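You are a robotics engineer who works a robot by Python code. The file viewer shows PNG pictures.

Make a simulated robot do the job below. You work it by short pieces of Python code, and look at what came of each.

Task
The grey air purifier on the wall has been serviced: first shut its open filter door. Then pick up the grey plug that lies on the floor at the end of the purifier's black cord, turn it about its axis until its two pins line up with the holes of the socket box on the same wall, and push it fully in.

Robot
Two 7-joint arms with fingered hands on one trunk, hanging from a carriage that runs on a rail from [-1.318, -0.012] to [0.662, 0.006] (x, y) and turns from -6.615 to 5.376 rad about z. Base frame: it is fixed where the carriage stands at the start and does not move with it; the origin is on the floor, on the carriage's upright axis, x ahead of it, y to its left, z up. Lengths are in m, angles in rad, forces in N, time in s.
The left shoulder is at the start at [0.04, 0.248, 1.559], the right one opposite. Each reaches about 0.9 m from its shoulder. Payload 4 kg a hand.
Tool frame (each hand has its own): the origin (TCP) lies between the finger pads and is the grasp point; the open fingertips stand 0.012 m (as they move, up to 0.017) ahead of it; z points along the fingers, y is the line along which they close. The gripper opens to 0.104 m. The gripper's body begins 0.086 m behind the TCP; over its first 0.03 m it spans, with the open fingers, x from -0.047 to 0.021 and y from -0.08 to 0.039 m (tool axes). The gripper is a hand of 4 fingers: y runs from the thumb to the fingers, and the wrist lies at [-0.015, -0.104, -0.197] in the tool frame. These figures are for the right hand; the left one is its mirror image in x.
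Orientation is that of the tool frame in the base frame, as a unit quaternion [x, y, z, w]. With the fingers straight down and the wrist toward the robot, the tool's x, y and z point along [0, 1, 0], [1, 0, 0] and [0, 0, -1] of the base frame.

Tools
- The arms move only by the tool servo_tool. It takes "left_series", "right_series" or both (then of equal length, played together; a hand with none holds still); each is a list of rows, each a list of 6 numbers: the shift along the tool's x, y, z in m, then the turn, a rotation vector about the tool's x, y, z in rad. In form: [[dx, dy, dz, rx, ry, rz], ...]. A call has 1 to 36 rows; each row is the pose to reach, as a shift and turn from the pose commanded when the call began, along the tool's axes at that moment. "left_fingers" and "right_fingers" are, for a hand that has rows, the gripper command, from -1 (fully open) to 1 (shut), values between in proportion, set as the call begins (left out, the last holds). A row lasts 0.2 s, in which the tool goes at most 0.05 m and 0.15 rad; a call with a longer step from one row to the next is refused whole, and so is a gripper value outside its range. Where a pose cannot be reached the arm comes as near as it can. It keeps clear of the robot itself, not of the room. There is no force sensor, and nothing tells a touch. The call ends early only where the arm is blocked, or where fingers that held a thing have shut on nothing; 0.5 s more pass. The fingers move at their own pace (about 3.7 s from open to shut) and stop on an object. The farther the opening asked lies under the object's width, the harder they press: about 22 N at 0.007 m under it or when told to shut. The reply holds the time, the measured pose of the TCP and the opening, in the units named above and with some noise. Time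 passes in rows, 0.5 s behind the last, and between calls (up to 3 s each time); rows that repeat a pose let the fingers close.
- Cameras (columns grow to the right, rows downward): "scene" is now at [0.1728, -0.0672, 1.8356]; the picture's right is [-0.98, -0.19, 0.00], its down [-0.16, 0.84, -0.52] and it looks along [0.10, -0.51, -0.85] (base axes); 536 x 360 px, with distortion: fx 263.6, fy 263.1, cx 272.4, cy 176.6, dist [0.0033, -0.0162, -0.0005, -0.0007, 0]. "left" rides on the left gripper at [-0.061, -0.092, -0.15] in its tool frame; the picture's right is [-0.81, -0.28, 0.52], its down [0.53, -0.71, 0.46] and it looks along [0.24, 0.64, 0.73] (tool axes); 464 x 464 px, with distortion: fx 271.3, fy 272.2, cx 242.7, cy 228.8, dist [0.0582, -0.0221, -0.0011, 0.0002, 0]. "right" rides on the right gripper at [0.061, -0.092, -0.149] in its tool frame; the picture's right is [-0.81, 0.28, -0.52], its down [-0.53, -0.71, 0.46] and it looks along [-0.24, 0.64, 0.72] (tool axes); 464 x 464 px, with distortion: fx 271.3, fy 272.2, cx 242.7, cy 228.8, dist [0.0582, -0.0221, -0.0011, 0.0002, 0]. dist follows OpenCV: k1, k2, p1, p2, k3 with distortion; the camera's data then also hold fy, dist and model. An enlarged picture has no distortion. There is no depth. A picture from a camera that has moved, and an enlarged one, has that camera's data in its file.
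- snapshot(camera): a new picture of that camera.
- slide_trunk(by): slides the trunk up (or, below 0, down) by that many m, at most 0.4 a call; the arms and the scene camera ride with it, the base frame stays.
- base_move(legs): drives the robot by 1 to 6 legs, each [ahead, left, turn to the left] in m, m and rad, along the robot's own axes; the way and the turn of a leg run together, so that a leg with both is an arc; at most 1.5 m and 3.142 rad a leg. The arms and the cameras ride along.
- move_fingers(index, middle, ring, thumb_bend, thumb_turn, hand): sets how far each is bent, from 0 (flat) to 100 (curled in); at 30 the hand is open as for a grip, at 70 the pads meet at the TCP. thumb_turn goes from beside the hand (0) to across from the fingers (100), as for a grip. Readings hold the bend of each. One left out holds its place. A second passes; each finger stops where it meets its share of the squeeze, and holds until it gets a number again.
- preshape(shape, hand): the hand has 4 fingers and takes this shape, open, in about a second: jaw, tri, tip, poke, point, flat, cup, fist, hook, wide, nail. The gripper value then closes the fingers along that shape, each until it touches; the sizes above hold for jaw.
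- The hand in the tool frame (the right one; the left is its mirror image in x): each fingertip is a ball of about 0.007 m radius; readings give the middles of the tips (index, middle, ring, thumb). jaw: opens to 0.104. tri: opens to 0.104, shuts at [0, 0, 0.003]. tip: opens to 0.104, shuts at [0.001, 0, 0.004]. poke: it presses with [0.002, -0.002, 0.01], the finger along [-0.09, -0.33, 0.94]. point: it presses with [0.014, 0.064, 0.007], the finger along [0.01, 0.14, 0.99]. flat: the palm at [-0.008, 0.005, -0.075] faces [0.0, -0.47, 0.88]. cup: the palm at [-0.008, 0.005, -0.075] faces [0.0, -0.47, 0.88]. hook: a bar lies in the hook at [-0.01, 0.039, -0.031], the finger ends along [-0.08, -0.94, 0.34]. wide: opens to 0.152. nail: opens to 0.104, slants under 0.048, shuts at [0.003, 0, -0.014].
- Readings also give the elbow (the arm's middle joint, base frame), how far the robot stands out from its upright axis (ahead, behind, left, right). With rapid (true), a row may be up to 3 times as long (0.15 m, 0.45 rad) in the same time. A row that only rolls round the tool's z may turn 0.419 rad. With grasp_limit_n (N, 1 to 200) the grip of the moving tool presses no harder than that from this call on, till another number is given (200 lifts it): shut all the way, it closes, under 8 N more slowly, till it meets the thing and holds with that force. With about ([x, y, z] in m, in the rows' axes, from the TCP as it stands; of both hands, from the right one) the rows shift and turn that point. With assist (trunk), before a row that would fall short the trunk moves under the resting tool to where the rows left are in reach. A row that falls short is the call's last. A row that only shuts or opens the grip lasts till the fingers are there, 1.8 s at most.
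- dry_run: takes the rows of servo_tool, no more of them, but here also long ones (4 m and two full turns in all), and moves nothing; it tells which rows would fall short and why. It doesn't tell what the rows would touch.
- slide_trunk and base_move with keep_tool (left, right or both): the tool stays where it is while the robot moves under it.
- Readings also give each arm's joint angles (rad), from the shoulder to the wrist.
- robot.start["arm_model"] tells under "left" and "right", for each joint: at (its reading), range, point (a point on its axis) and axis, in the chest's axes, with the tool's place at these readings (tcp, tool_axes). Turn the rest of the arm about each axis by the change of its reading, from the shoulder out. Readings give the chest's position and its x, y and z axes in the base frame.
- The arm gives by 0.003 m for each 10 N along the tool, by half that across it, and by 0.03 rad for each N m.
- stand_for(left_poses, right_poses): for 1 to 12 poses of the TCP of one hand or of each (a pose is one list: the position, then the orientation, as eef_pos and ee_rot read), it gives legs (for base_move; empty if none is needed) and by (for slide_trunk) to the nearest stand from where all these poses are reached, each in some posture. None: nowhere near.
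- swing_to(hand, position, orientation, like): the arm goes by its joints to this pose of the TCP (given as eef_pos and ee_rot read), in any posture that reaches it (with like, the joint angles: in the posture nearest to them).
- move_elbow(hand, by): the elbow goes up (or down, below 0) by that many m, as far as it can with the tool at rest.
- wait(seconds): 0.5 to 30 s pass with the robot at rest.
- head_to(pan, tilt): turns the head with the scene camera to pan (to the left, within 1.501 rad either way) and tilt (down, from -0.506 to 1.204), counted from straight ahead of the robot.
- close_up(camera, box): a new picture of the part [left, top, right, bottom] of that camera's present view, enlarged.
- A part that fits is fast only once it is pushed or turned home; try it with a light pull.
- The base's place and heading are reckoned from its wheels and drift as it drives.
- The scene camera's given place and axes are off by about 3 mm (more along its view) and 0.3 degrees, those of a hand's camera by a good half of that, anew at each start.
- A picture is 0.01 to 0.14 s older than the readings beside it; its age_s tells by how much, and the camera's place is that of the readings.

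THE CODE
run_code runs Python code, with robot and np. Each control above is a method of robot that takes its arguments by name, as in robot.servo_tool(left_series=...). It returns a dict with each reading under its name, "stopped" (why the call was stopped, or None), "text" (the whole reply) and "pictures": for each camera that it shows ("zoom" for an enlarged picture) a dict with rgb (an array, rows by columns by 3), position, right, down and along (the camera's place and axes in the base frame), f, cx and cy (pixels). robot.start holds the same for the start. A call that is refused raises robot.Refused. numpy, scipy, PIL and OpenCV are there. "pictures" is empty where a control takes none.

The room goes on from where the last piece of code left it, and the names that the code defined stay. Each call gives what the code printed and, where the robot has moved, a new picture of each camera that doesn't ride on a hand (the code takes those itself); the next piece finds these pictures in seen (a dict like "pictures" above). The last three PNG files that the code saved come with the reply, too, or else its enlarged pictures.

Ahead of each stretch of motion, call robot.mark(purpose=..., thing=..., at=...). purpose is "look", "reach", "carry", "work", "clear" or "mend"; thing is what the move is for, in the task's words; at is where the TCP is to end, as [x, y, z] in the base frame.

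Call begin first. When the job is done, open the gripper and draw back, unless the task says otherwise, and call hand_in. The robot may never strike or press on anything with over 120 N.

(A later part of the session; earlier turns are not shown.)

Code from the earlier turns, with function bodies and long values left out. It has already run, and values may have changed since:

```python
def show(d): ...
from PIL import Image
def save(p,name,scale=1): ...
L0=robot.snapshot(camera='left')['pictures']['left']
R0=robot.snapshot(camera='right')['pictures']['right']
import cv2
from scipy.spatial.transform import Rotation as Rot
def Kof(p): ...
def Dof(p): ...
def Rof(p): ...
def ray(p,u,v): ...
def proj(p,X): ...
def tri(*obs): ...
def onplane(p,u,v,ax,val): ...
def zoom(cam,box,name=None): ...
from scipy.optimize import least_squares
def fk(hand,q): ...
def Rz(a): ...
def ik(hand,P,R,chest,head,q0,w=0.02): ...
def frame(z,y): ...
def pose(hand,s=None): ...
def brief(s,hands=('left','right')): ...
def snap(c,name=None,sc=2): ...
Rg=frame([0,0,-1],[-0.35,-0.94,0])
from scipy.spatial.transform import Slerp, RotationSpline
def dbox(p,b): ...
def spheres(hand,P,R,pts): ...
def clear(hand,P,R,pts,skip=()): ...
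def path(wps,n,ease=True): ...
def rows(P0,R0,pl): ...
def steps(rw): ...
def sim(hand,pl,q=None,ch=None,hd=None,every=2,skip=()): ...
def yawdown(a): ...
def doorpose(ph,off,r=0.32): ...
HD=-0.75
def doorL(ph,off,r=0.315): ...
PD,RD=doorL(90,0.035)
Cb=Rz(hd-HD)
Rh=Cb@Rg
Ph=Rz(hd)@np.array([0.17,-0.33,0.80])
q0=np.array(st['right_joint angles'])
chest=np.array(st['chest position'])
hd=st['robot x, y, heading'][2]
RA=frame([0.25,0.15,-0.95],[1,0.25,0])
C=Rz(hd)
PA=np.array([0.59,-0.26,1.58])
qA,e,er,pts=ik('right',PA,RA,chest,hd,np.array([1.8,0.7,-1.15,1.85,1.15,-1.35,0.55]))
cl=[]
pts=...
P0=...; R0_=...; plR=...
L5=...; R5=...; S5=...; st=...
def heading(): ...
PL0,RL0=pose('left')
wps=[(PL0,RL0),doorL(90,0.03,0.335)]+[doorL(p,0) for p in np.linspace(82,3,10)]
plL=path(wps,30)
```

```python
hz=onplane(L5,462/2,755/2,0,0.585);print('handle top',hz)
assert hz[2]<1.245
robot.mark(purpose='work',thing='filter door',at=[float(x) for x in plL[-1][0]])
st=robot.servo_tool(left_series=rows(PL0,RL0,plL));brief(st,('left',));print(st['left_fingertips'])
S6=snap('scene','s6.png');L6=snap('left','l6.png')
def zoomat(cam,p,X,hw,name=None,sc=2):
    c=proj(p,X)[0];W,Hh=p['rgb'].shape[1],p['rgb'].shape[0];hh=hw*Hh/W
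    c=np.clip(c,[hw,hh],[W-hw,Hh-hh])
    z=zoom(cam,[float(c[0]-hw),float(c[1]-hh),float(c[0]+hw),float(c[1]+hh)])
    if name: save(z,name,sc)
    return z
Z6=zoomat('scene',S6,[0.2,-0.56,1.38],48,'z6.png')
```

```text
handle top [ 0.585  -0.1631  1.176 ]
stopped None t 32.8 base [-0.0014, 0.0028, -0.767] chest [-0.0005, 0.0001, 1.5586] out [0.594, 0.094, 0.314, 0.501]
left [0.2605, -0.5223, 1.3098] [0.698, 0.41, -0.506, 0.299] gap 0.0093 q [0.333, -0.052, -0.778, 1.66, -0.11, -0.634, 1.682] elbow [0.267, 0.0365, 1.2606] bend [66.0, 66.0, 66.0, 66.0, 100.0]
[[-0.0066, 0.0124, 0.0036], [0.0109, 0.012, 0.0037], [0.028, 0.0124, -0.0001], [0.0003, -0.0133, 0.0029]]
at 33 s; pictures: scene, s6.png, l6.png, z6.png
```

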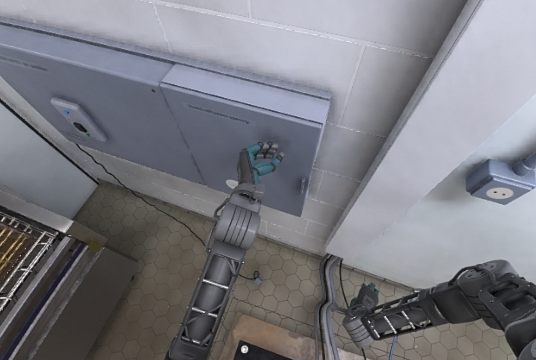

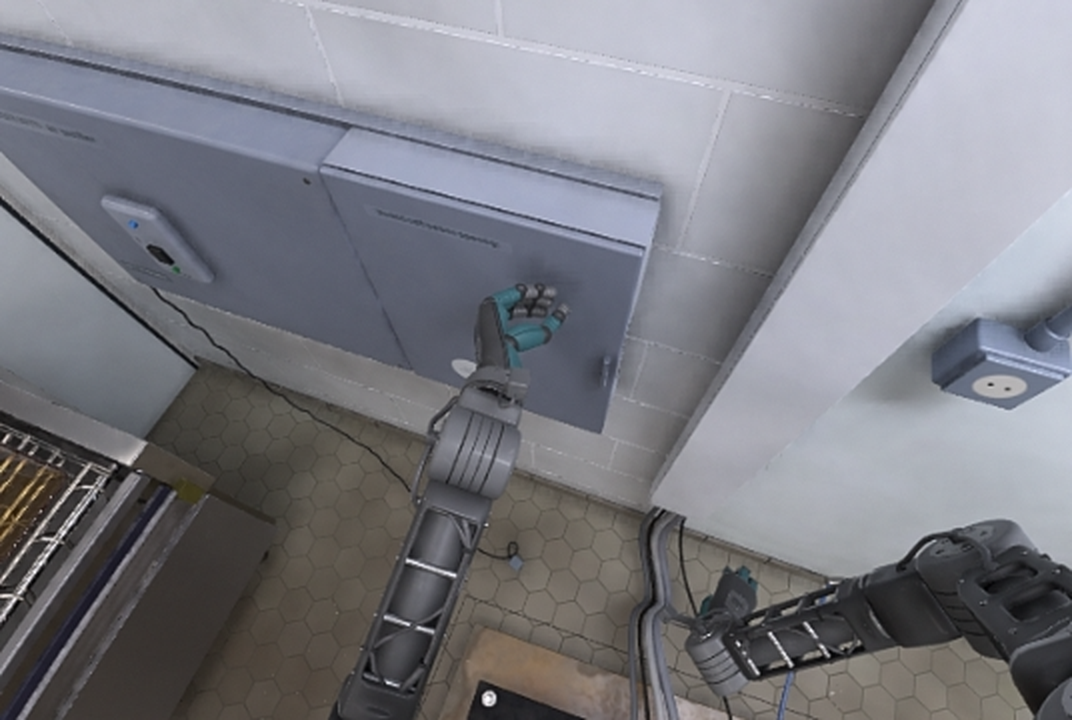

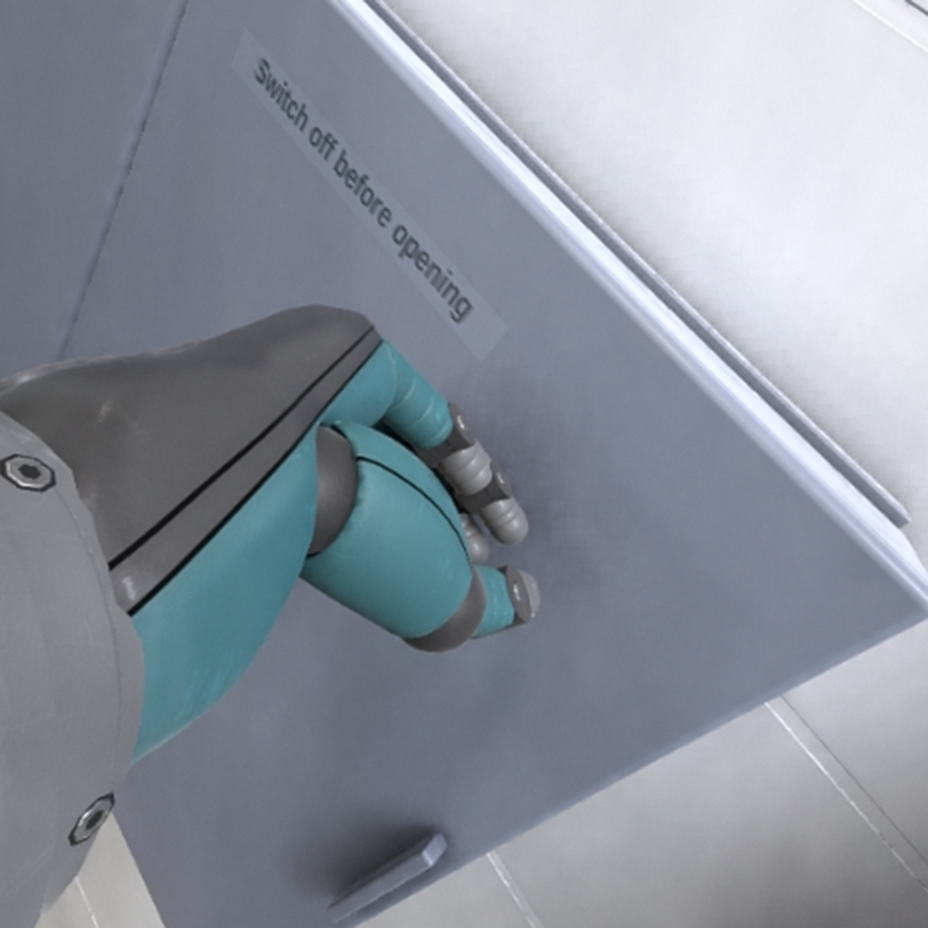

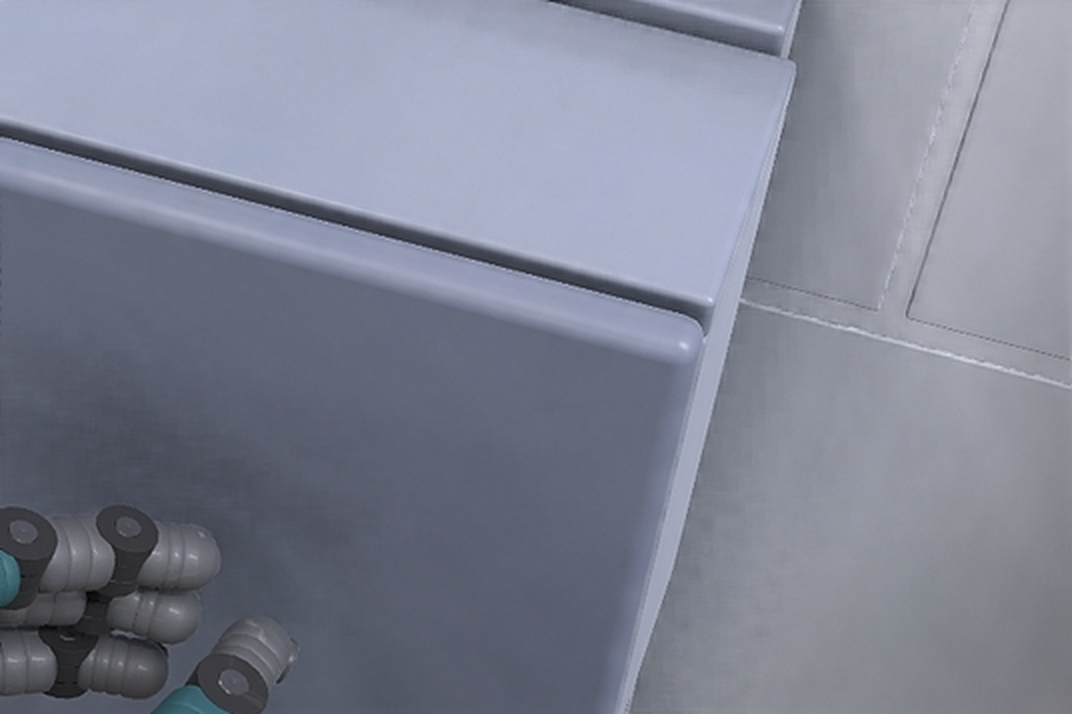

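```python
Z6b=zoomat('scene',S6,[0.53,-0.56,1.38],48,'z6b.png')
def ortho(p,o,ex,ey,nx,ny,res):
    g=np.array(o)[None,None]+np.arange(nx)[None,:,None]*res*np.array(ex)+np.arange(ny)[:,None,None]*res*np.array(ey)
    c=(g-p['position'])@Rof(p);x=c[...,0]/c[...,2];y=c[...,1]/c[...,2]
    k1,k2,p1,p2,k3=Dof(p);r2=x*x+y*y;s=1+k1*r2+k2*r2*r2
    xd=x*s+2*p1*x*y+p2*(r2+2*x*x);yd=y*s+p1*(r2+2*y*y)+2*p2*x*y
    K=Kof(p)
    return cv2.remap(np.asarray(p['rgb']).astype(np.uint8),(K[0,0]*xd+K[0,2]).astype(np.float32),(K[1,1]*yd+K[1,2]).astype(np.float32),cv2.INTER_CUBIC)
a=ortho(Z6b,[0.63,-0.61,1.39],[-1,0,0],[0,1,0],500,300,0.0003);b=ortho(Z6,[0.30,-0.61,1.39],[-1,0,0],[0,1,0],500,300,0.0003)
Image.fromarray(np.hstack([a,b])).save('o.png')
for im,c in((a,330),(b,330)):
    pr=im[:,c-15:c+15].mean((1,2));print(np.round(pr[95:175:2]).astype(int))
```

```text
[174 174 174 173 174 174 174 174 174 174 174 173 174 172 173 175 173 163 147 119  84  71  65  64  55  71 151 144 144 149 151 151 152 153 155 155 155 155 155
 153]
[184 183 183 183 182 184 187 188 171 148 114  83  73  69  69  56 105 164 151 160 162 162 161 161 163 164 165 167 170 171 170 164 159 157 149 139 131 123 114
 108]
at 33 s; pictures: z6b.png, o.png
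```

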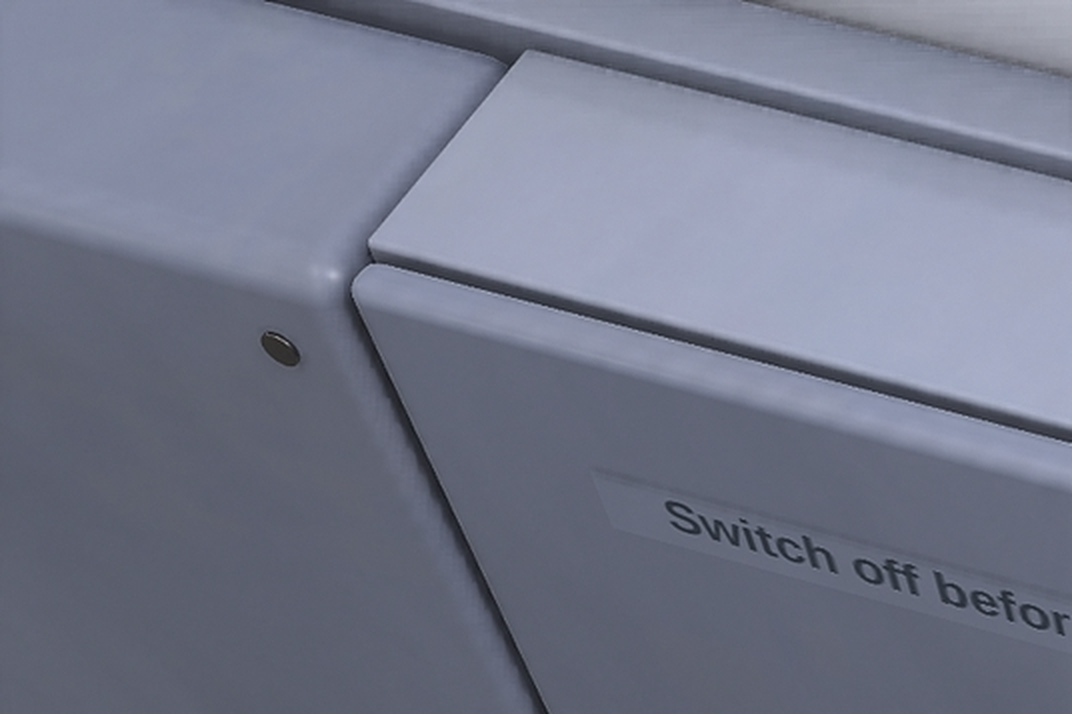

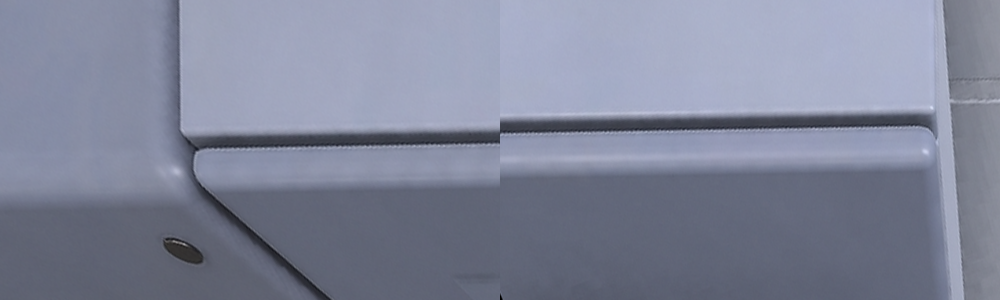

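```python
PL0,RL0=pose('left')
dirp=np.array([-0.8,-0.6,0]);Rrest=frame(dirp*np.sin(0.55)+[0,0,-np.cos(0.55)],dirp);Prest=np.array([0.17,-0.19,0.93])
wps=[(PL0,RL0),([0.26,-0.40,1.24],Slerp([0,1],Rot.from_matrix([RL0,Rrest]))(0.15).as_matrix()),(Prest,Rrest)]
plL=path(wps,20);print(steps(rows(PL0,RL0,plL)));sim('left',plL,every=2,hd=heading(),skip=('door',))
print(robot.dry_run(left_series=rows(PL0,RL0,plL))['text'])
def handcam(hand,P,R):
    s=1 if hand=='right' else -1
    src=R0 if hand=='right' else L0;Ps,Rs=pose(hand,robot.start)
    p=dict(src);p['position']=P+R@Rs.T@(src['position']-Ps)
    for k in('right','down','along'):p[k]=R@Rs.T@src[k]
    return p
c=handcam('left',Prest+[0.425,0,-0.68],Rrest);print(c['position'],proj(c,[[0.32,-0.38,0.02],[0.32,-0.38,0.3]]))
```

```text
(np.float64(0.0401), np.float64(0.1232))
1 [ 0.26  -0.48   1.289] [ 0.28  0.1  -0.81  1.77 -0.06 -0.56  1.65] err 0.0 0.0 elb [0.287 0.083 1.252] wr [ 0.273 -0.26   1.331] (np.float64(0.043), 'fing', 'purifier')
3 [ 0.26  -0.414  1.251] [ 0.21  0.34 -0.86  1.88 -0.01 -0.38  1.6 ] err 0.0 0.0 elb [0.321 0.155 1.256] wr [ 0.292 -0.195  1.289] (np.float64(0.104), 'fing', 'purifier')
5 [ 0.259 -0.369  1.211] [ 0.2   0.51 -0.93  1.87 -0.02 -0.16  1.56] err 0.0 0.0 elb [0.35  0.196 1.273] wr [ 0.312 -0.154  1.246] (np.float64(0.144), 'fing', 'purifier')
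7 [ 0.254 -0.327  1.171] [ 0.22  0.62 -1.01  1.82 -0.07  0.06  1.51] err 0.0 0.0 elb [0.372 0.22  1.29 ] wr [ 0.332 -0.12   1.206] (np.float64(0.18), 'fing', 'purifier')
9 [ 0.245 -0.288  1.13 ] [ 0.24  0.69 -1.09  1.74 -0.16  0.26  1.44] err 0.0 0.0 elb [0.384 0.232 1.302] wr [ 0.349 -0.093  1.169] (np.float64(0.215), 'fing', 'purifier')
11 [ 0.234 -0.253  1.088] [ 0.26  0.71 -1.16  1.65 -0.27  0.43  1.34] err 0.0 0.0 elb [0.391 0.233 1.307] wr [ 0.36  -0.075  1.137] (np.float64(0.246), 'fing', 'purifier')
13 [ 0.219 -0.224  1.045] [ 0.29  0.7  -1.23  1.55 -0.39  0.55  1.23] err 0.0 0.0 elb [0.392 0.225 1.306] wr [ 0.364 -0.066  1.108] (np.float64(0.273), 'fing', 'purifier')
15 [ 0.202 -0.204  1.001] [ 0.33  0.65 -1.3   1.45 -0.52  0.63  1.12] err 0.0 0.0 elb [0.39 0.21 1.3 ] wr [ 0.359 -0.067  1.083] (np.float64(0.294), 'fing', 'purifier')
17 [ 0.182 -0.192  0.956] [ 0.36  0.58 -1.38  1.34 -0.65  0.66  1.  ] err 0.0 0.0 elb [0.383 0.186 1.291] wr [ 0.345 -0.077  1.058] (np.float64(0.307), 'fing', 'purifier')
19 [ 0.17 -0.19  0.93] [ 0.38  0.51 -1.42  1.26 -0.72  0.67  0.94] err 0.0 0.0 elb [0.375 0.168 1.284] wr [ 0.333 -0.087  1.044] (np.float64(0.311), 'fing', 'purifier')
every row is in reach
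left fingertips at the last pose, as now bent (base frame): [[0.156, -0.194, 0.931], [0.166, -0.207, 0.931], [0.177, -0.22, 0.935], [0.177, -0.186, 0.919]]
[ 0.6835 -0.0476  0.3291] [[321.1091 268.6319]
 [240.1627 152.3408]]
at 33 s; pictures: scene
```

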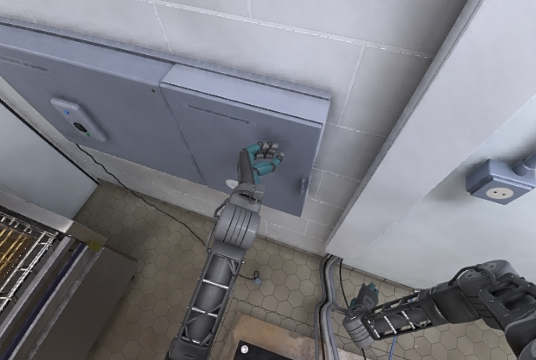

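```python
robot.mark(purpose='clear',thing='filter door',at=Prest.tolist())
st=robot.servo_tool(left_series=rows(PL0,RL0,plL),left_fingers=-1);brief(st,('left',))
def drive(dx,**k):
    h=st['robot x, y, heading'][2];v=Rz(-h)@np.array([dx,dx*0.0091,0]);return robot.base_move(legs=[[float(v[0]),float(v[1]),0]],**k)
if st['stopped'] is None and st['left_elbow'][0]<0.46:
    robot.mark(purpose='reach',thing='grey plug',at=[0.32,-0.38,0.033])
    st=drive(0.425);brief(st)
    if st['stopped'] is None:
        R7=snap('right');ZR7=zoomat('right',R7,[0.32,-0.38,0.02],30)
        st=robot.slide_trunk(by=-0.4);brief(st)
        R8=snap('right','r8.png');L8=snap('left')
        ZR8=zoomat('right',R8,[0.32,-0.38,0.02],45,'zr8.png');ZL8=zoomat('left',L8,[0.32,-0.38,0.02],30,'zl8.png')
```

```text
stopped None t 37.4 base [-0.0014, 0.0028, -0.767] chest [-0.0005, 0.0003, 1.5586] out [0.358, 0.094, 0.454, 0.501]
left [0.1697, -0.1899, 0.9287] [0.86, -0.431, -0.121, 0.245] gap 0.0972 q [0.382, 0.508, -1.433, 1.248, -0.703, 0.67, 0.927] elbow [0.376, 0.1659, 1.281] bend [31.0, 30.0, 30.0, 34.0, 97.0]
stopped None t 40.3 base [0.4219, -0.0034, -0.767] chest [0.4239, 0.0043, 1.5583] out [0.359, 0.094, 0.454, 0.501]
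left [0.5927, -0.1874, 0.9289] [0.86, -0.431, -0.123, 0.244] gap 0.0972 q [0.382, 0.508, -1.433, 1.25, -0.703, 0.67, 0.929] elbow [0.7991, 0.1664, 1.2824] bend [31.0, 30.0, 30.0, 34.0, 97.0]
right [0.3188, -0.3515, 0.8003] [0.983, -0.184, 0.0, -0.001] gap 0.1039 q [0.171, 0.688, -1.621, 1.351, -0.099, -1.26, 2.803] elbow [0.1866, -0.3648, 1.29] bend [30.0, 30.0, 30.0, 30.0, 97.0]
stopped None t 46.0 base [0.4224, -0.0034, -0.767] chest [0.4248, 0.0043, 1.1602] out [0.359, 0.094, 0.454, 0.501]
left [0.5938, -0.1878, 0.5295] [0.86, -0.431, -0.123, 0.244] gap 0.0972 q [0.382, 0.508, -1.433, 1.25, -0.705, 0.67, 0.929] elbow [0.7986, 0.1696, 0.8826] bend [31.0, 30.0, 30.0, 34.0, 97.0]
right [0.3202, -0.3527, 0.4016] [0.983, -0.184, 0.0, -0.001] gap 0.1039 q [0.173, 0.688, -1.623, 1.353, -0.099, -1.26, 2.803] elbow [0.1857, -0.3623, 0.8929] bend [30.0, 30.0, 30.0, 30.0, 97.0]
at 47 s; pictures: scene, r8.png, zr8.png, zl8.png
```

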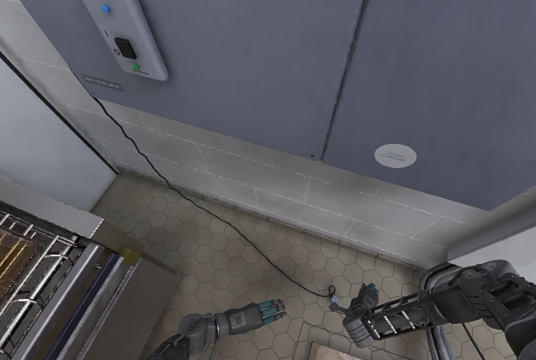

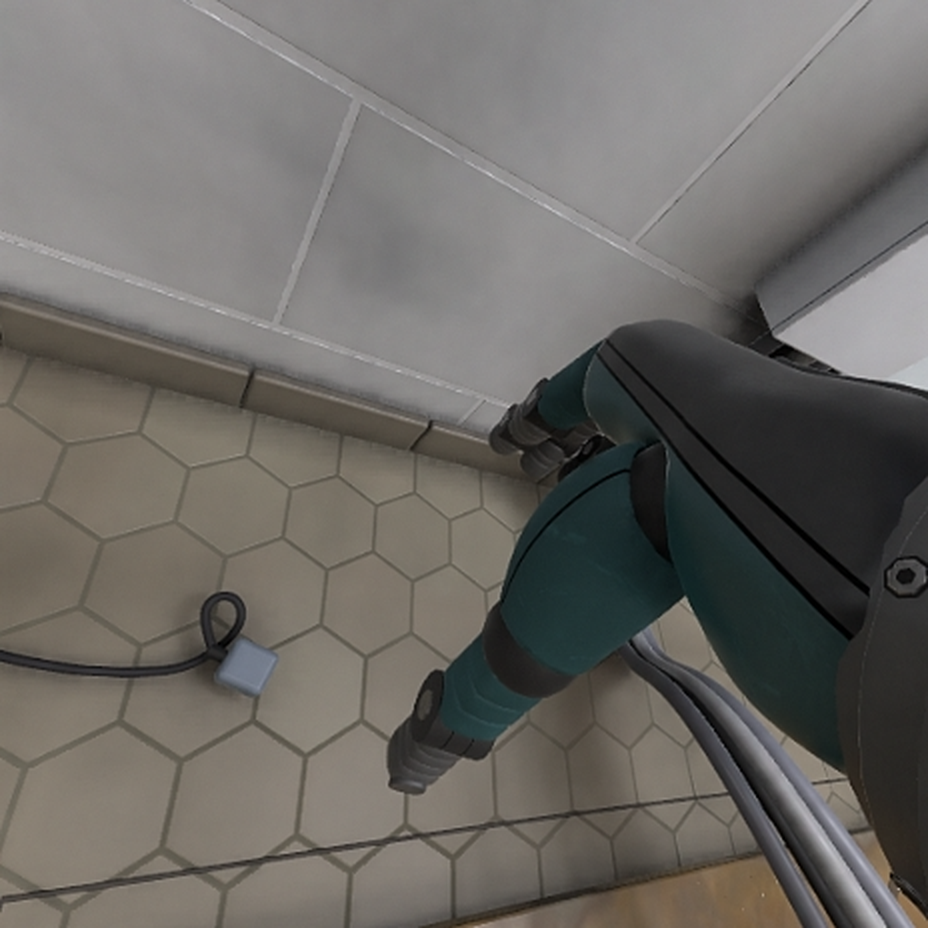

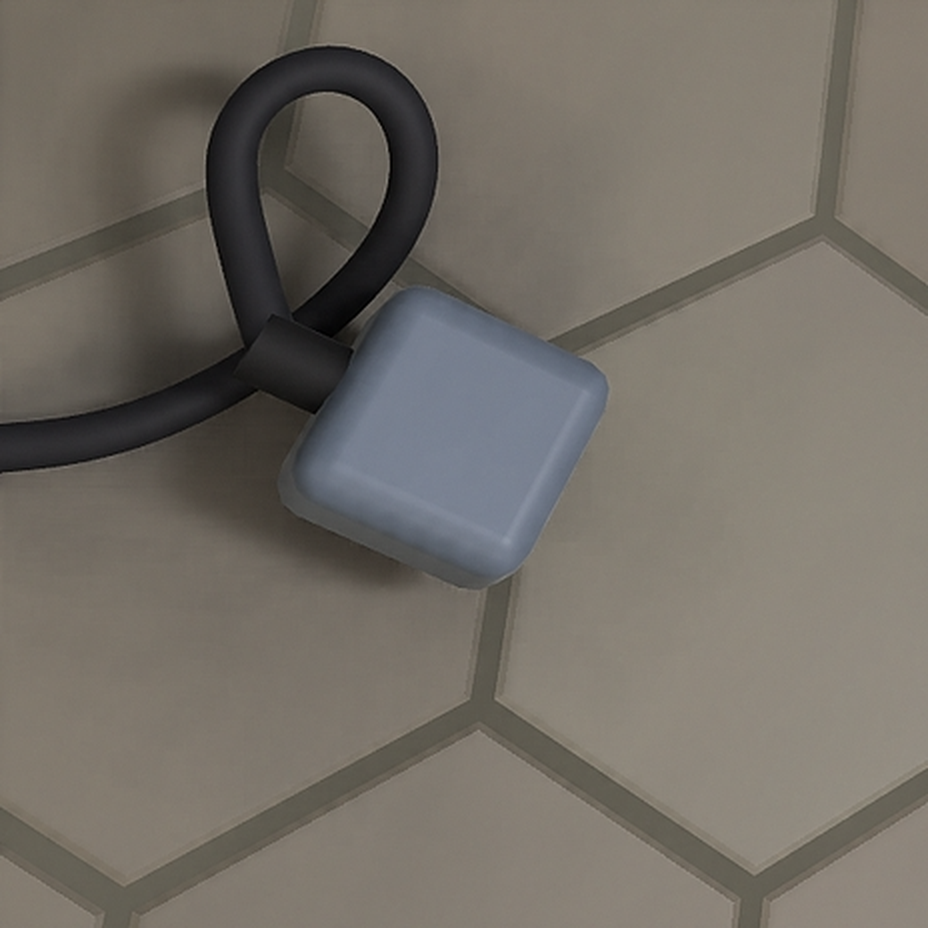

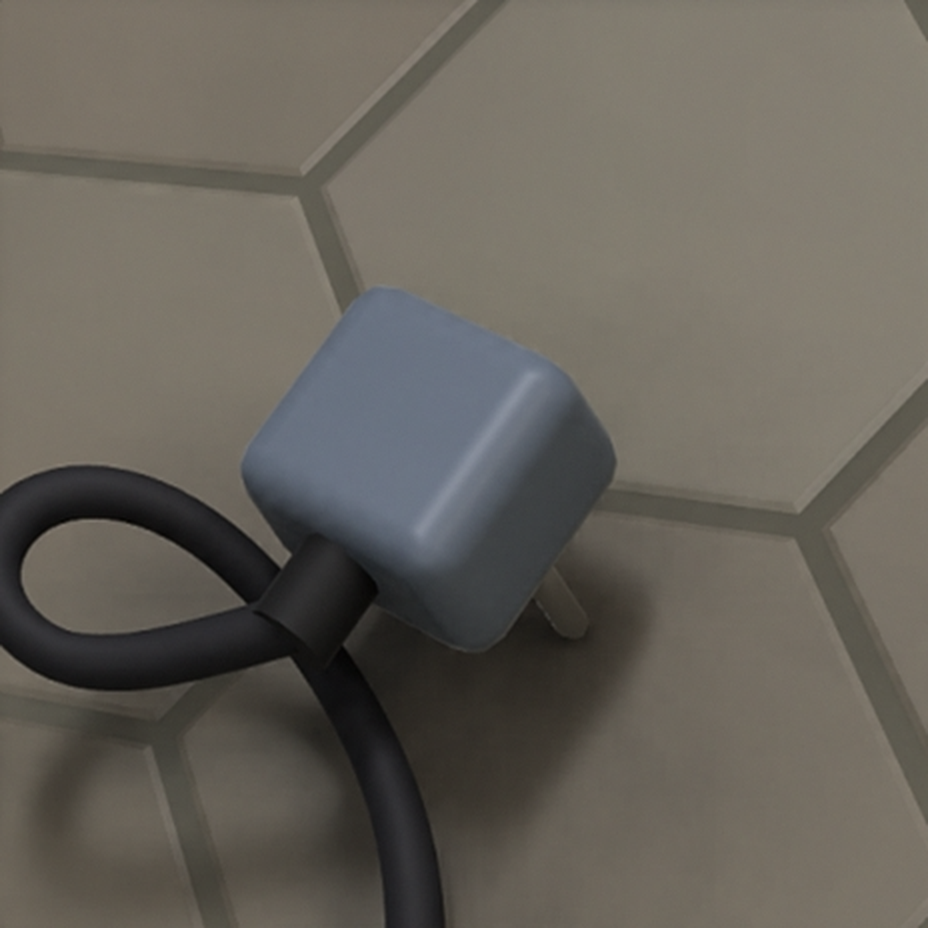

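```python
print(st['trunk travel left (down, up)'])
st=robot.slide_trunk(by=max(-0.28,st['trunk travel left (down, up)'][0]+0.002));brief(st)
R9=snap('right','r9.png');L9=snap('left');S9=snap('scene')
ZR9=zoomat('right',R9,[0.32,-0.38,0.03],60,'zr9.png');ZL9=zoomat('left',L9,[0.32,-0.38,0.025],32,'zl9.png');ZS9=zoomat('scene',S9,[0.32,-0.38,0.025],30)
```

```text
[-0.281, 0.482]
stopped None t 53.0 base [0.4224, -0.0034, -0.767] chest [0.4233, 0.0032, 0.8803] out [0.359, 0.094, 0.454, 0.501]
left [0.5935, -0.1871, 0.2499] [0.86, -0.431, -0.123, 0.244] gap 0.0972 q [0.382, 0.506, -1.433, 1.248, -0.705, 0.67, 0.929] elbow [0.7954, 0.1674, 0.6036] bend [31.0, 30.0, 30.0, 34.0, 97.0]
right [0.3201, -0.3533, 0.1221] [0.983, -0.184, 0.0, -0.001] gap 0.1039 q [0.171, 0.688, -1.62, 1.353, -0.101, -1.262, 2.801] elbow [0.1843, -0.3664, 0.6154] bend [30.0, 30.0, 30.0, 30.0, 97.0]
at 54 s; pictures: scene, r9.png, zr9.png, zl9.png
```

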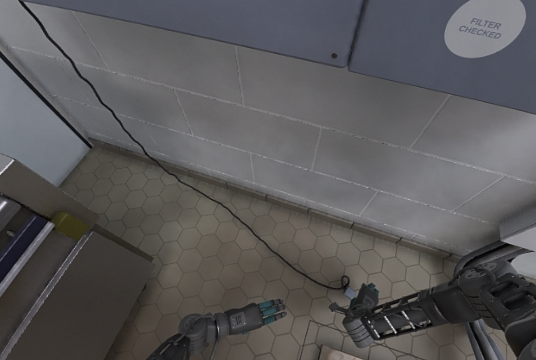

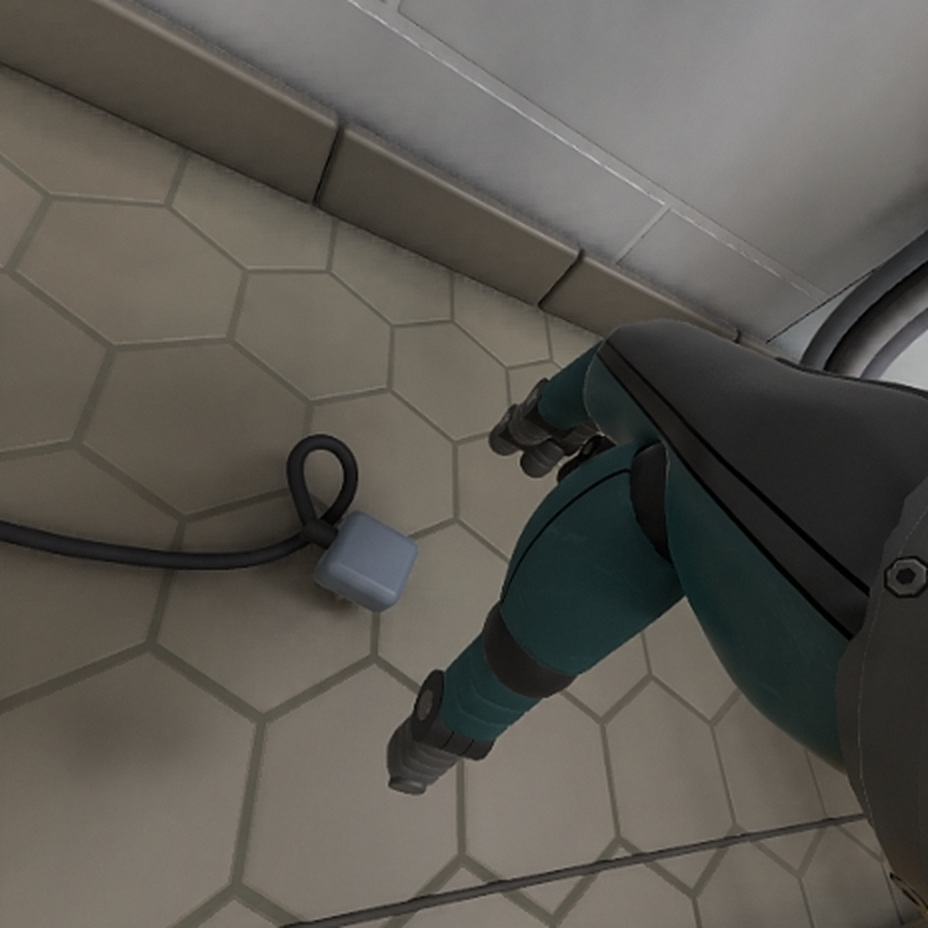

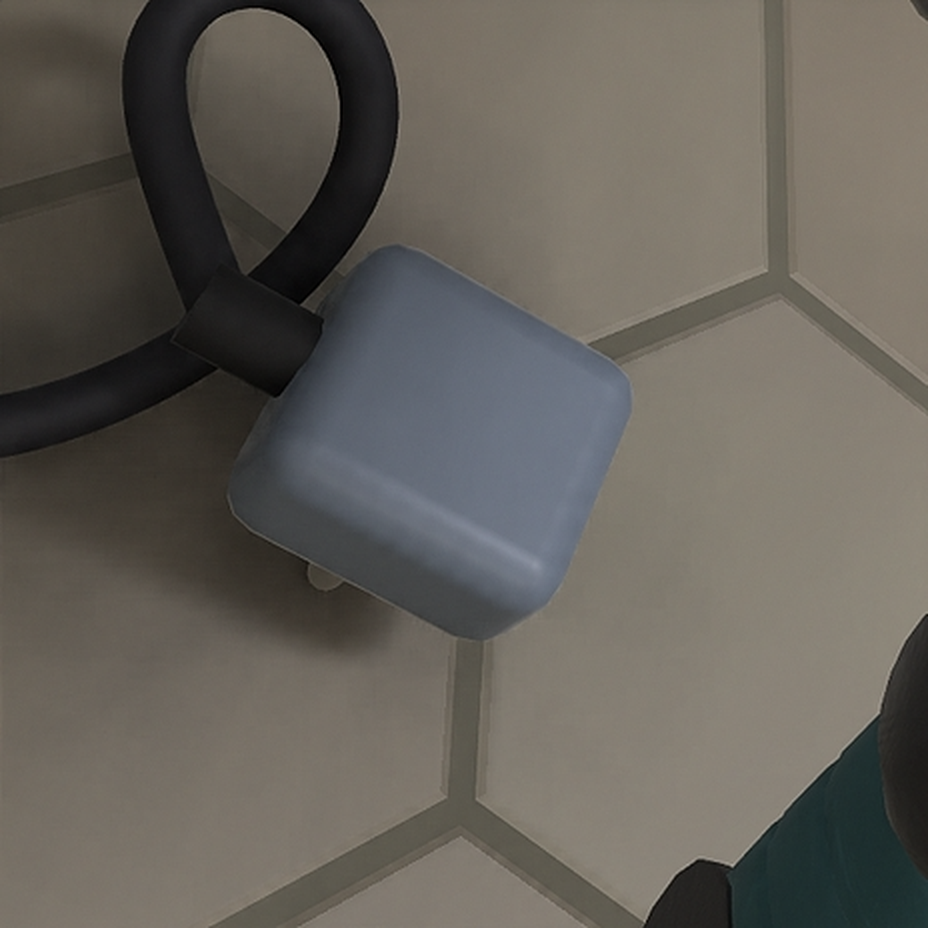

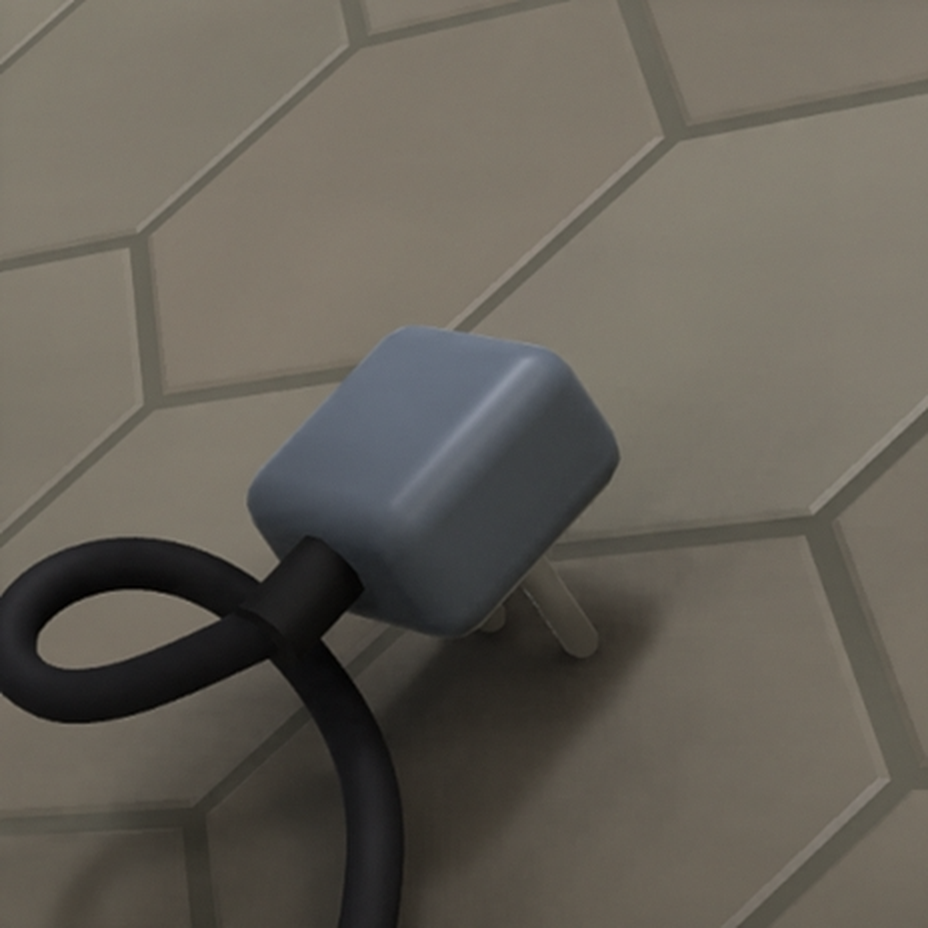

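```python
from scipy import ndimage as ndi
def edgepts(p,poly,step=5,w=4,sc=2.0):
    # refine hand-given outline segments (in picture px*sc) to the strongest colour edge
    im=ndi.gaussian_filter(np.asarray(p['rgb']).astype(float),(0.6,0.6,0));out=[]
    for seg in poly:
        seg=(np.array(seg,float)+0.5)/sc-0.5
        for a,b in zip(seg[:-1],seg[1:]):
            L=np.linalg.norm(b-a);t=(b-a)/L;n=np.array([-t[1],t[0]])
            for s in np.arange(step/2,L,step):
                c=a+t*s;ks=np.arange(-w,w+.01,0.25)
                pr=sum(np.stack([ndi.map_coordinates(im[...,ch],[c[1]+ks*n[1]+j*t[1],c[0]+ks*n[0]+j*t[0]],order=1) for ch in range(3)],1) for j in(-1,0,1))
                g=np.linalg.norm(pr[4:]-pr[:-4],axis=1);i=g.argmax()
                if 0<i<len(g)-1: out.append(c+ks[i+2]*n)
    return np.array(out)
def rays(p,uv):
    n=cv2.undistortPoints(np.array(uv,float).reshape(-1,1,2),Kof(p),Dof(p))[:,0]
    d=np.c_[n,np.ones(len(n))]@Rof(p).T;return np.array(p['position'],float),d/np.linalg.norm(d,axis=1)[:,None]
def raybox(o,d,c,R,hd_,rho):
    ol=R.T@(o-c);dl=d@R;t0=-(dl@ol);lo=t0-0.05;hi=t0+0.05
    def sd(t):
        q=np.abs(ol+dl*t[:,None])-(hd_-rho);return np.linalg.norm(np.maximum(q,0),axis=1)+np.minimum(q.max(1),0)-rho
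    for _ in range(45):
        m1=lo+(hi-lo)*0.382;m2=lo+(hi-lo)*0.618;k=sd(m1)<sd(m2);hi=np.where(k,m2,hi);lo=np.where(k,lo,m1)
    return sd((lo+hi)/2)
views=[(ZR9,[[(345,277),(368,254),(400,245),(420,250),(610,358),(628,380),(632,410),(555,595),(535,615),(495,638),(470,639),(350,583)],[(300,558),(240,524),(228,495),(236,462),(268,405)]]),
 (ZL9,[[(285,560),(252,520),(247,497),(258,475),(385,338),(410,325),(540,346),(560,360),(612,430),(620,458),(608,482),(555,540)],[(515,583),(472,630),(440,637),(360,616)]]),
 (ZR8,[[(362,335),(388,298),(412,286),(438,289),(592,362),(607,385),(606,410),(528,560),(495,585),(470,588),(295,513),(279,492),(286,462),(310,420)]]),
 (ZL8,[[(282,543),(248,492),(242,465),(255,438),(355,300),(380,287),(405,290),(560,367),(580,390),(612,440),(615,470),(558,555)],[(525,605),(497,643),(470,652),(385,612)]])]
E=[edgepts(p,pl) for p,pl in views];print([len(e) for e in E])
RY=[rays(p,e) for (p,_),e in zip(views,E)]
pinobs=[(0,-1,(326,572)),(1,-1,(582,641)),(1,1,(490,617)),(3,-1,(571,622))]
def unpack(x): return x[:3],Rg@Rot.from_rotvec(x[3:6]).as_matrix(),x[6:9],x[9]
def res(x):
    c,R,h3,rho=unpack(x);off=np.vstack([np.zeros(3),x[10:19].reshape(3,3)]);o=[]
    for (oo,d),f in zip(RY,off): o.append(raybox(oo+f,d,c,R,h3,rho)/0.0002)
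    for v,s,uv in pinobs:
        oo,d=ray(views[v][0],uv[0]/2-.25,uv[1]/2-.25);X=c+R@np.array([x[19],s*x[20],x[21]])-oo-off[v];o.append(np.cross(d,X)/0.0002)
    o.append(x[10:19]/0.002);return np.concatenate(o)
x0=np.r_[0.32,-0.38,0.032,0,0,0,0.02,0.018,0.013,0.005,np.zeros(9),0,0.0095,0.03]
s=least_squares(res,x0,loss='soft_l1',x_scale=np.r_[[.001]*3,[.03]*3,[.001]*16],diff_step=None);xf=s.x
cP,RP,h3,rho=unpack(xf);print('centre',cP,'half',h3,'rho',rho,'rot',np.degrees(xf[3:6]),'\n',RP,'\noff',xf[10:19],'pin',xf[19:],'rms',np.sqrt(np.mean(s.fun**2)))
print('pin tips',[cP+RP@np.array([xf[19],k*xf[20],xf[21]]) for k in(-1,1)])
for nm,a,b in[('loop tip',(262,-22),(12,635)),('loop near plug',(300,262),(215,588))]:
    X,e=tri((ZR9,a[0]/2,a[1]/2),(ZL9,b[0]/2,b[1]/2));print(nm,X,e,RP.T@(X-cP))
print('loop outer',[RP.T@(onplane(ZR9,398/2,120/2,2,z)-cP) for z in(0.005,0.015,0.02)])
print('floor',tri((ZR9,462/2,812/2),(ZL9,818/2,524/2)),tri((ZR9,778/2,282/2),(ZL9,676/2,133/2)))
```

```text
[100, 86, 88, 91]
centre [ 0.323  -0.3831  0.0281] half [0.0201 0.018  0.0122] rho 0.006370417430856759 rot [ 0.2334 -0.0068 -0.1925] 
 [[ 0.9383 -0.3458  0.0013]
 [-0.3458 -0.9383  0.0039]
 [-0.0001 -0.0041 -1.    ]] 
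off [-0.002  -0.0008  0.0008 -0.0011  0.0003  0.003  -0.0019 -0.0014  0.0011] pin [0.0003 0.0095 0.0292] rms 0.6731105848728994
pin tips [array([ 0.3267, -0.3742, -0.001 ]), array([ 0.3201, -0.392 , -0.0011])]
loop tip [ 0.3526 -0.442   0.0303] [0.0003, 0.0003] [ 0.0481  0.0451 -0.0024]
loop near plug [ 0.3447 -0.4054  0.0297] [0.0031, 0.0031] [ 0.0281  0.0135 -0.0017]
loop outer [array([0.0209, 0.0529, 0.0229]), array([0.0219, 0.0464, 0.0129]), array([0.0224, 0.0432, 0.0079])]
floor (array([ 0.3038, -0.3469, -0.0064]), [0.0008, 0.0008]) (array([ 0.2616, -0.3938,  0.0263]), [0.0244, 0.0244])
at 54 s; pictures: none, as the robot has not moved
```

```python
PLUG=dict(h=h3.copy(),rho=float(rho),pin=xf[19:].copy())
Rgr=frame([0,0,-1],RP[:,1]);Pgr=np.array([0.3234,-0.383,0.036])
P0,R0_=pose('right')
pl=path([(P0,R0_),(Pgr+[0,0.001,0.04],Rgr),(Pgr,Rgr)],10);sim('right',pl,every=5,hd=heading(),skip=('door',))
d=robot.dry_run(right_series=rows(P0,R0_,pl))['text'];print(d)
if d.startswith('every'):
    robot.mark(purpose='reach',thing='grey plug',at=Pgr.tolist())
    st=robot.preshape(shape='tri',hand='right');print(st['right_fingertips'])
    st=robot.servo_tool(right_series=rows(P0,R0_,pl),right_fingers=-0.15);brief(st,('right',));print(st['right_fingertips'])
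    R10=snap('right');L10=snap('left')
    ZR10=zoomat('right',R10,cP,90,'zr10.png');ZL10=zoomat('left',L10,cP,40,'zl10.png')
```

```text
4 [ 0.323 -0.381  0.083] [ 0.19  0.59 -1.62  1.1  -0.1  -1.11  2.79] err 0.0 0.0 elb [ 0.211 -0.351  0.598] wr [ 0.345 -0.278  0.28 ] (np.float64(0.217), 'fing', 'wall')
9 [ 0.323 -0.383  0.036] [ 0.17  0.39 -1.62  0.72 -0.11 -0.92  2.83] err 0.0 0.0 elb [ 0.252 -0.307  0.573] wr [ 0.345 -0.28   0.233] (np.float64(0.215), 'fing', 'wall')
every row is in reach
right fingertips at the last pose, as now bent (base frame): [[0.308, -0.438, 0.032], [0.292, -0.433, 0.031], [0.276, -0.427, 0.035], [0.343, -0.326, 0.033]]
[[0.0082, 0.0585, 0.0021], [-0.0093, 0.0594, 0.0039], [-0.0247, -0.0078, -0.0536], [-0.0002, -0.0603, 0.0019]]
stopped None t 60.1 base [0.4224, -0.0034, -0.767] chest [0.4233, 0.0033, 0.8803] out [0.359, 0.094, 0.453, 0.418]
right [0.3233, -0.3825, 0.0357] [0.984, -0.176, -0.001, -0.001] gap 0.0595 q [0.157, 0.387, -1.585, 0.714, -0.136, -0.92, 2.812] elbow [0.2513, -0.3048, 0.5734] bend [47.0, 47.0, 95.0, 47.0, 100.0]
[[0.009, 0.0367, 0.0034], [-0.0075, 0.0371, 0.004], [-0.025, -0.0064, -0.0556], [-0.0003, -0.0382, 0.0037]]
at 61 s; pictures: scene, zr10.png, zl10.png
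```

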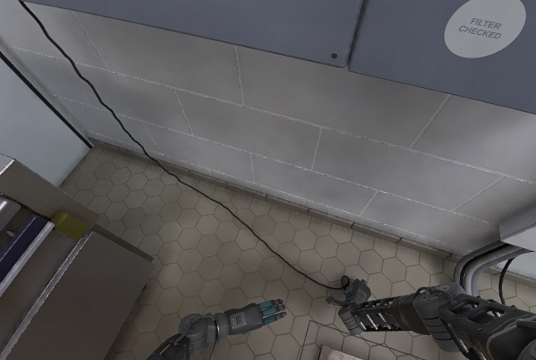

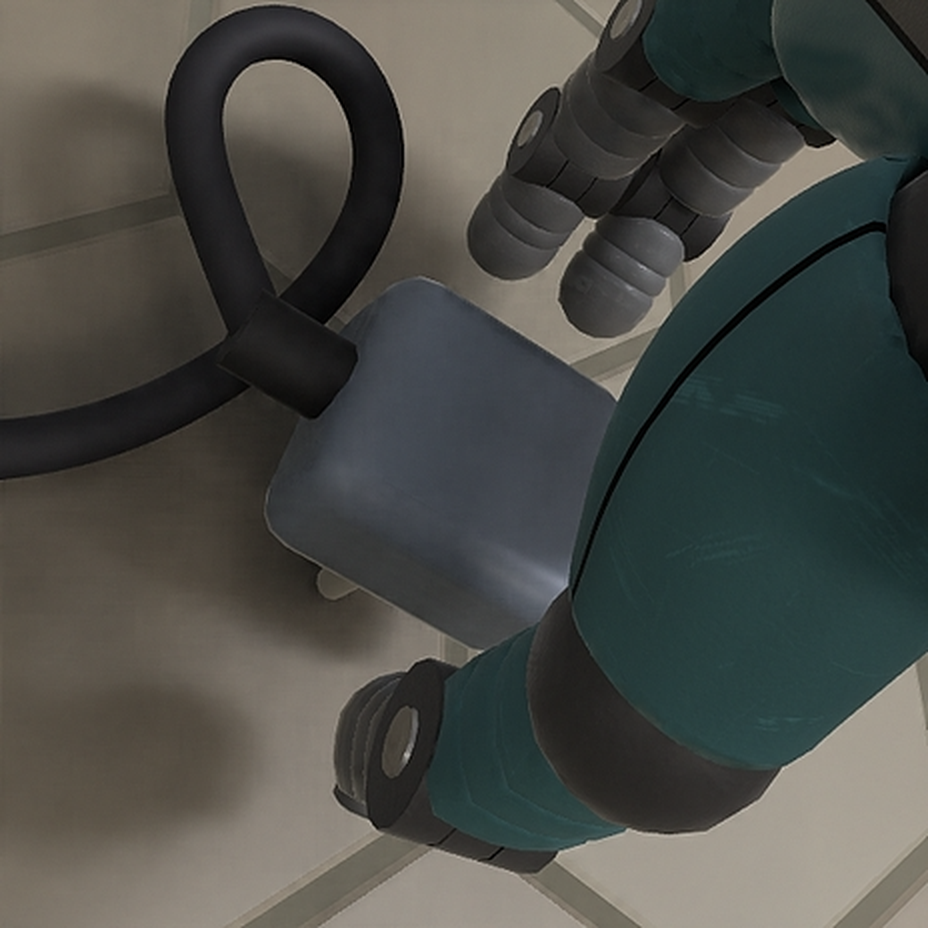

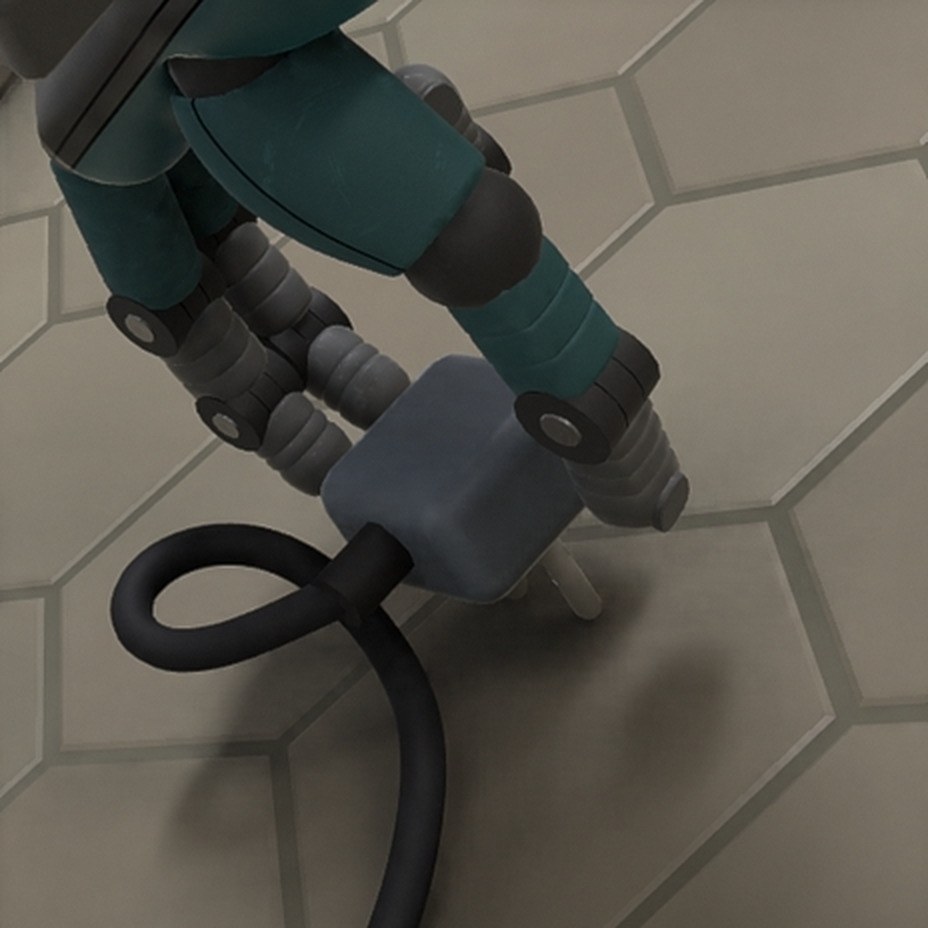

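```python
def boxpts(c,R,h,rho):
    u=np.random.RandomState(0).normal(size=(1500,3));u/=np.linalg.norm(u,axis=1)[:,None]
    return c+(np.sign(u)*(h-rho)+u*rho)@R.T
def overlay(p,name,c=None,R=None,balls=(),dots=(),sc=2):
    im=cv2.resize(np.asarray(p['rgb']).astype(np.uint8),None,fx=sc,fy=sc,interpolation=cv2.INTER_CUBIC)
    im=(255*(im/255.)**0.75).astype(np.uint8)
    px=lambda X:((proj(p,X)+0.5)*sc-0.5)
    def hull(X,col): cv2.polylines(im,[np.round(cv2.convexHull(px(X).astype(np.float32))*16).astype(np.int32)],True,col,1,cv2.LINE_AA,4)
    u=np.random.RandomState(1).normal(size=(400,3));u/=np.linalg.norm(u,axis=1)[:,None]
    if c is not None:
        hull(boxpts(c,R,PLUG['h'],PLUG['rho']),(255,255,0))
        for k in(-1,1): hull(np.vstack([c+R@np.array([0,k*0.0095,z])+u*0.0022 for z in(0.012,PLUG['pin'][2])]),(255,120,0))
    for X,rr in balls: hull(X+u*rr,(255,0,0))
    for X in dots: cv2.circle(im,tuple(np.round(px(X)[0]).astype(int)),2,(0,255,0),-1)
    Image.fromarray(im).save(name)
P,R=pose('right');tips=[(P+R@np.array(t),0.007) for t in st['right_fingertips']]
overlay(ZR10,'a.png',cP,RP,tips);overlay(ZL10,'b.png',cP,RP,tips)
print('plug in tool',R.T@(cP-P))
```

```text
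plug in tool [-0.      0.0006  0.0076]
at 61 s; pictures: a.png, b.png
```

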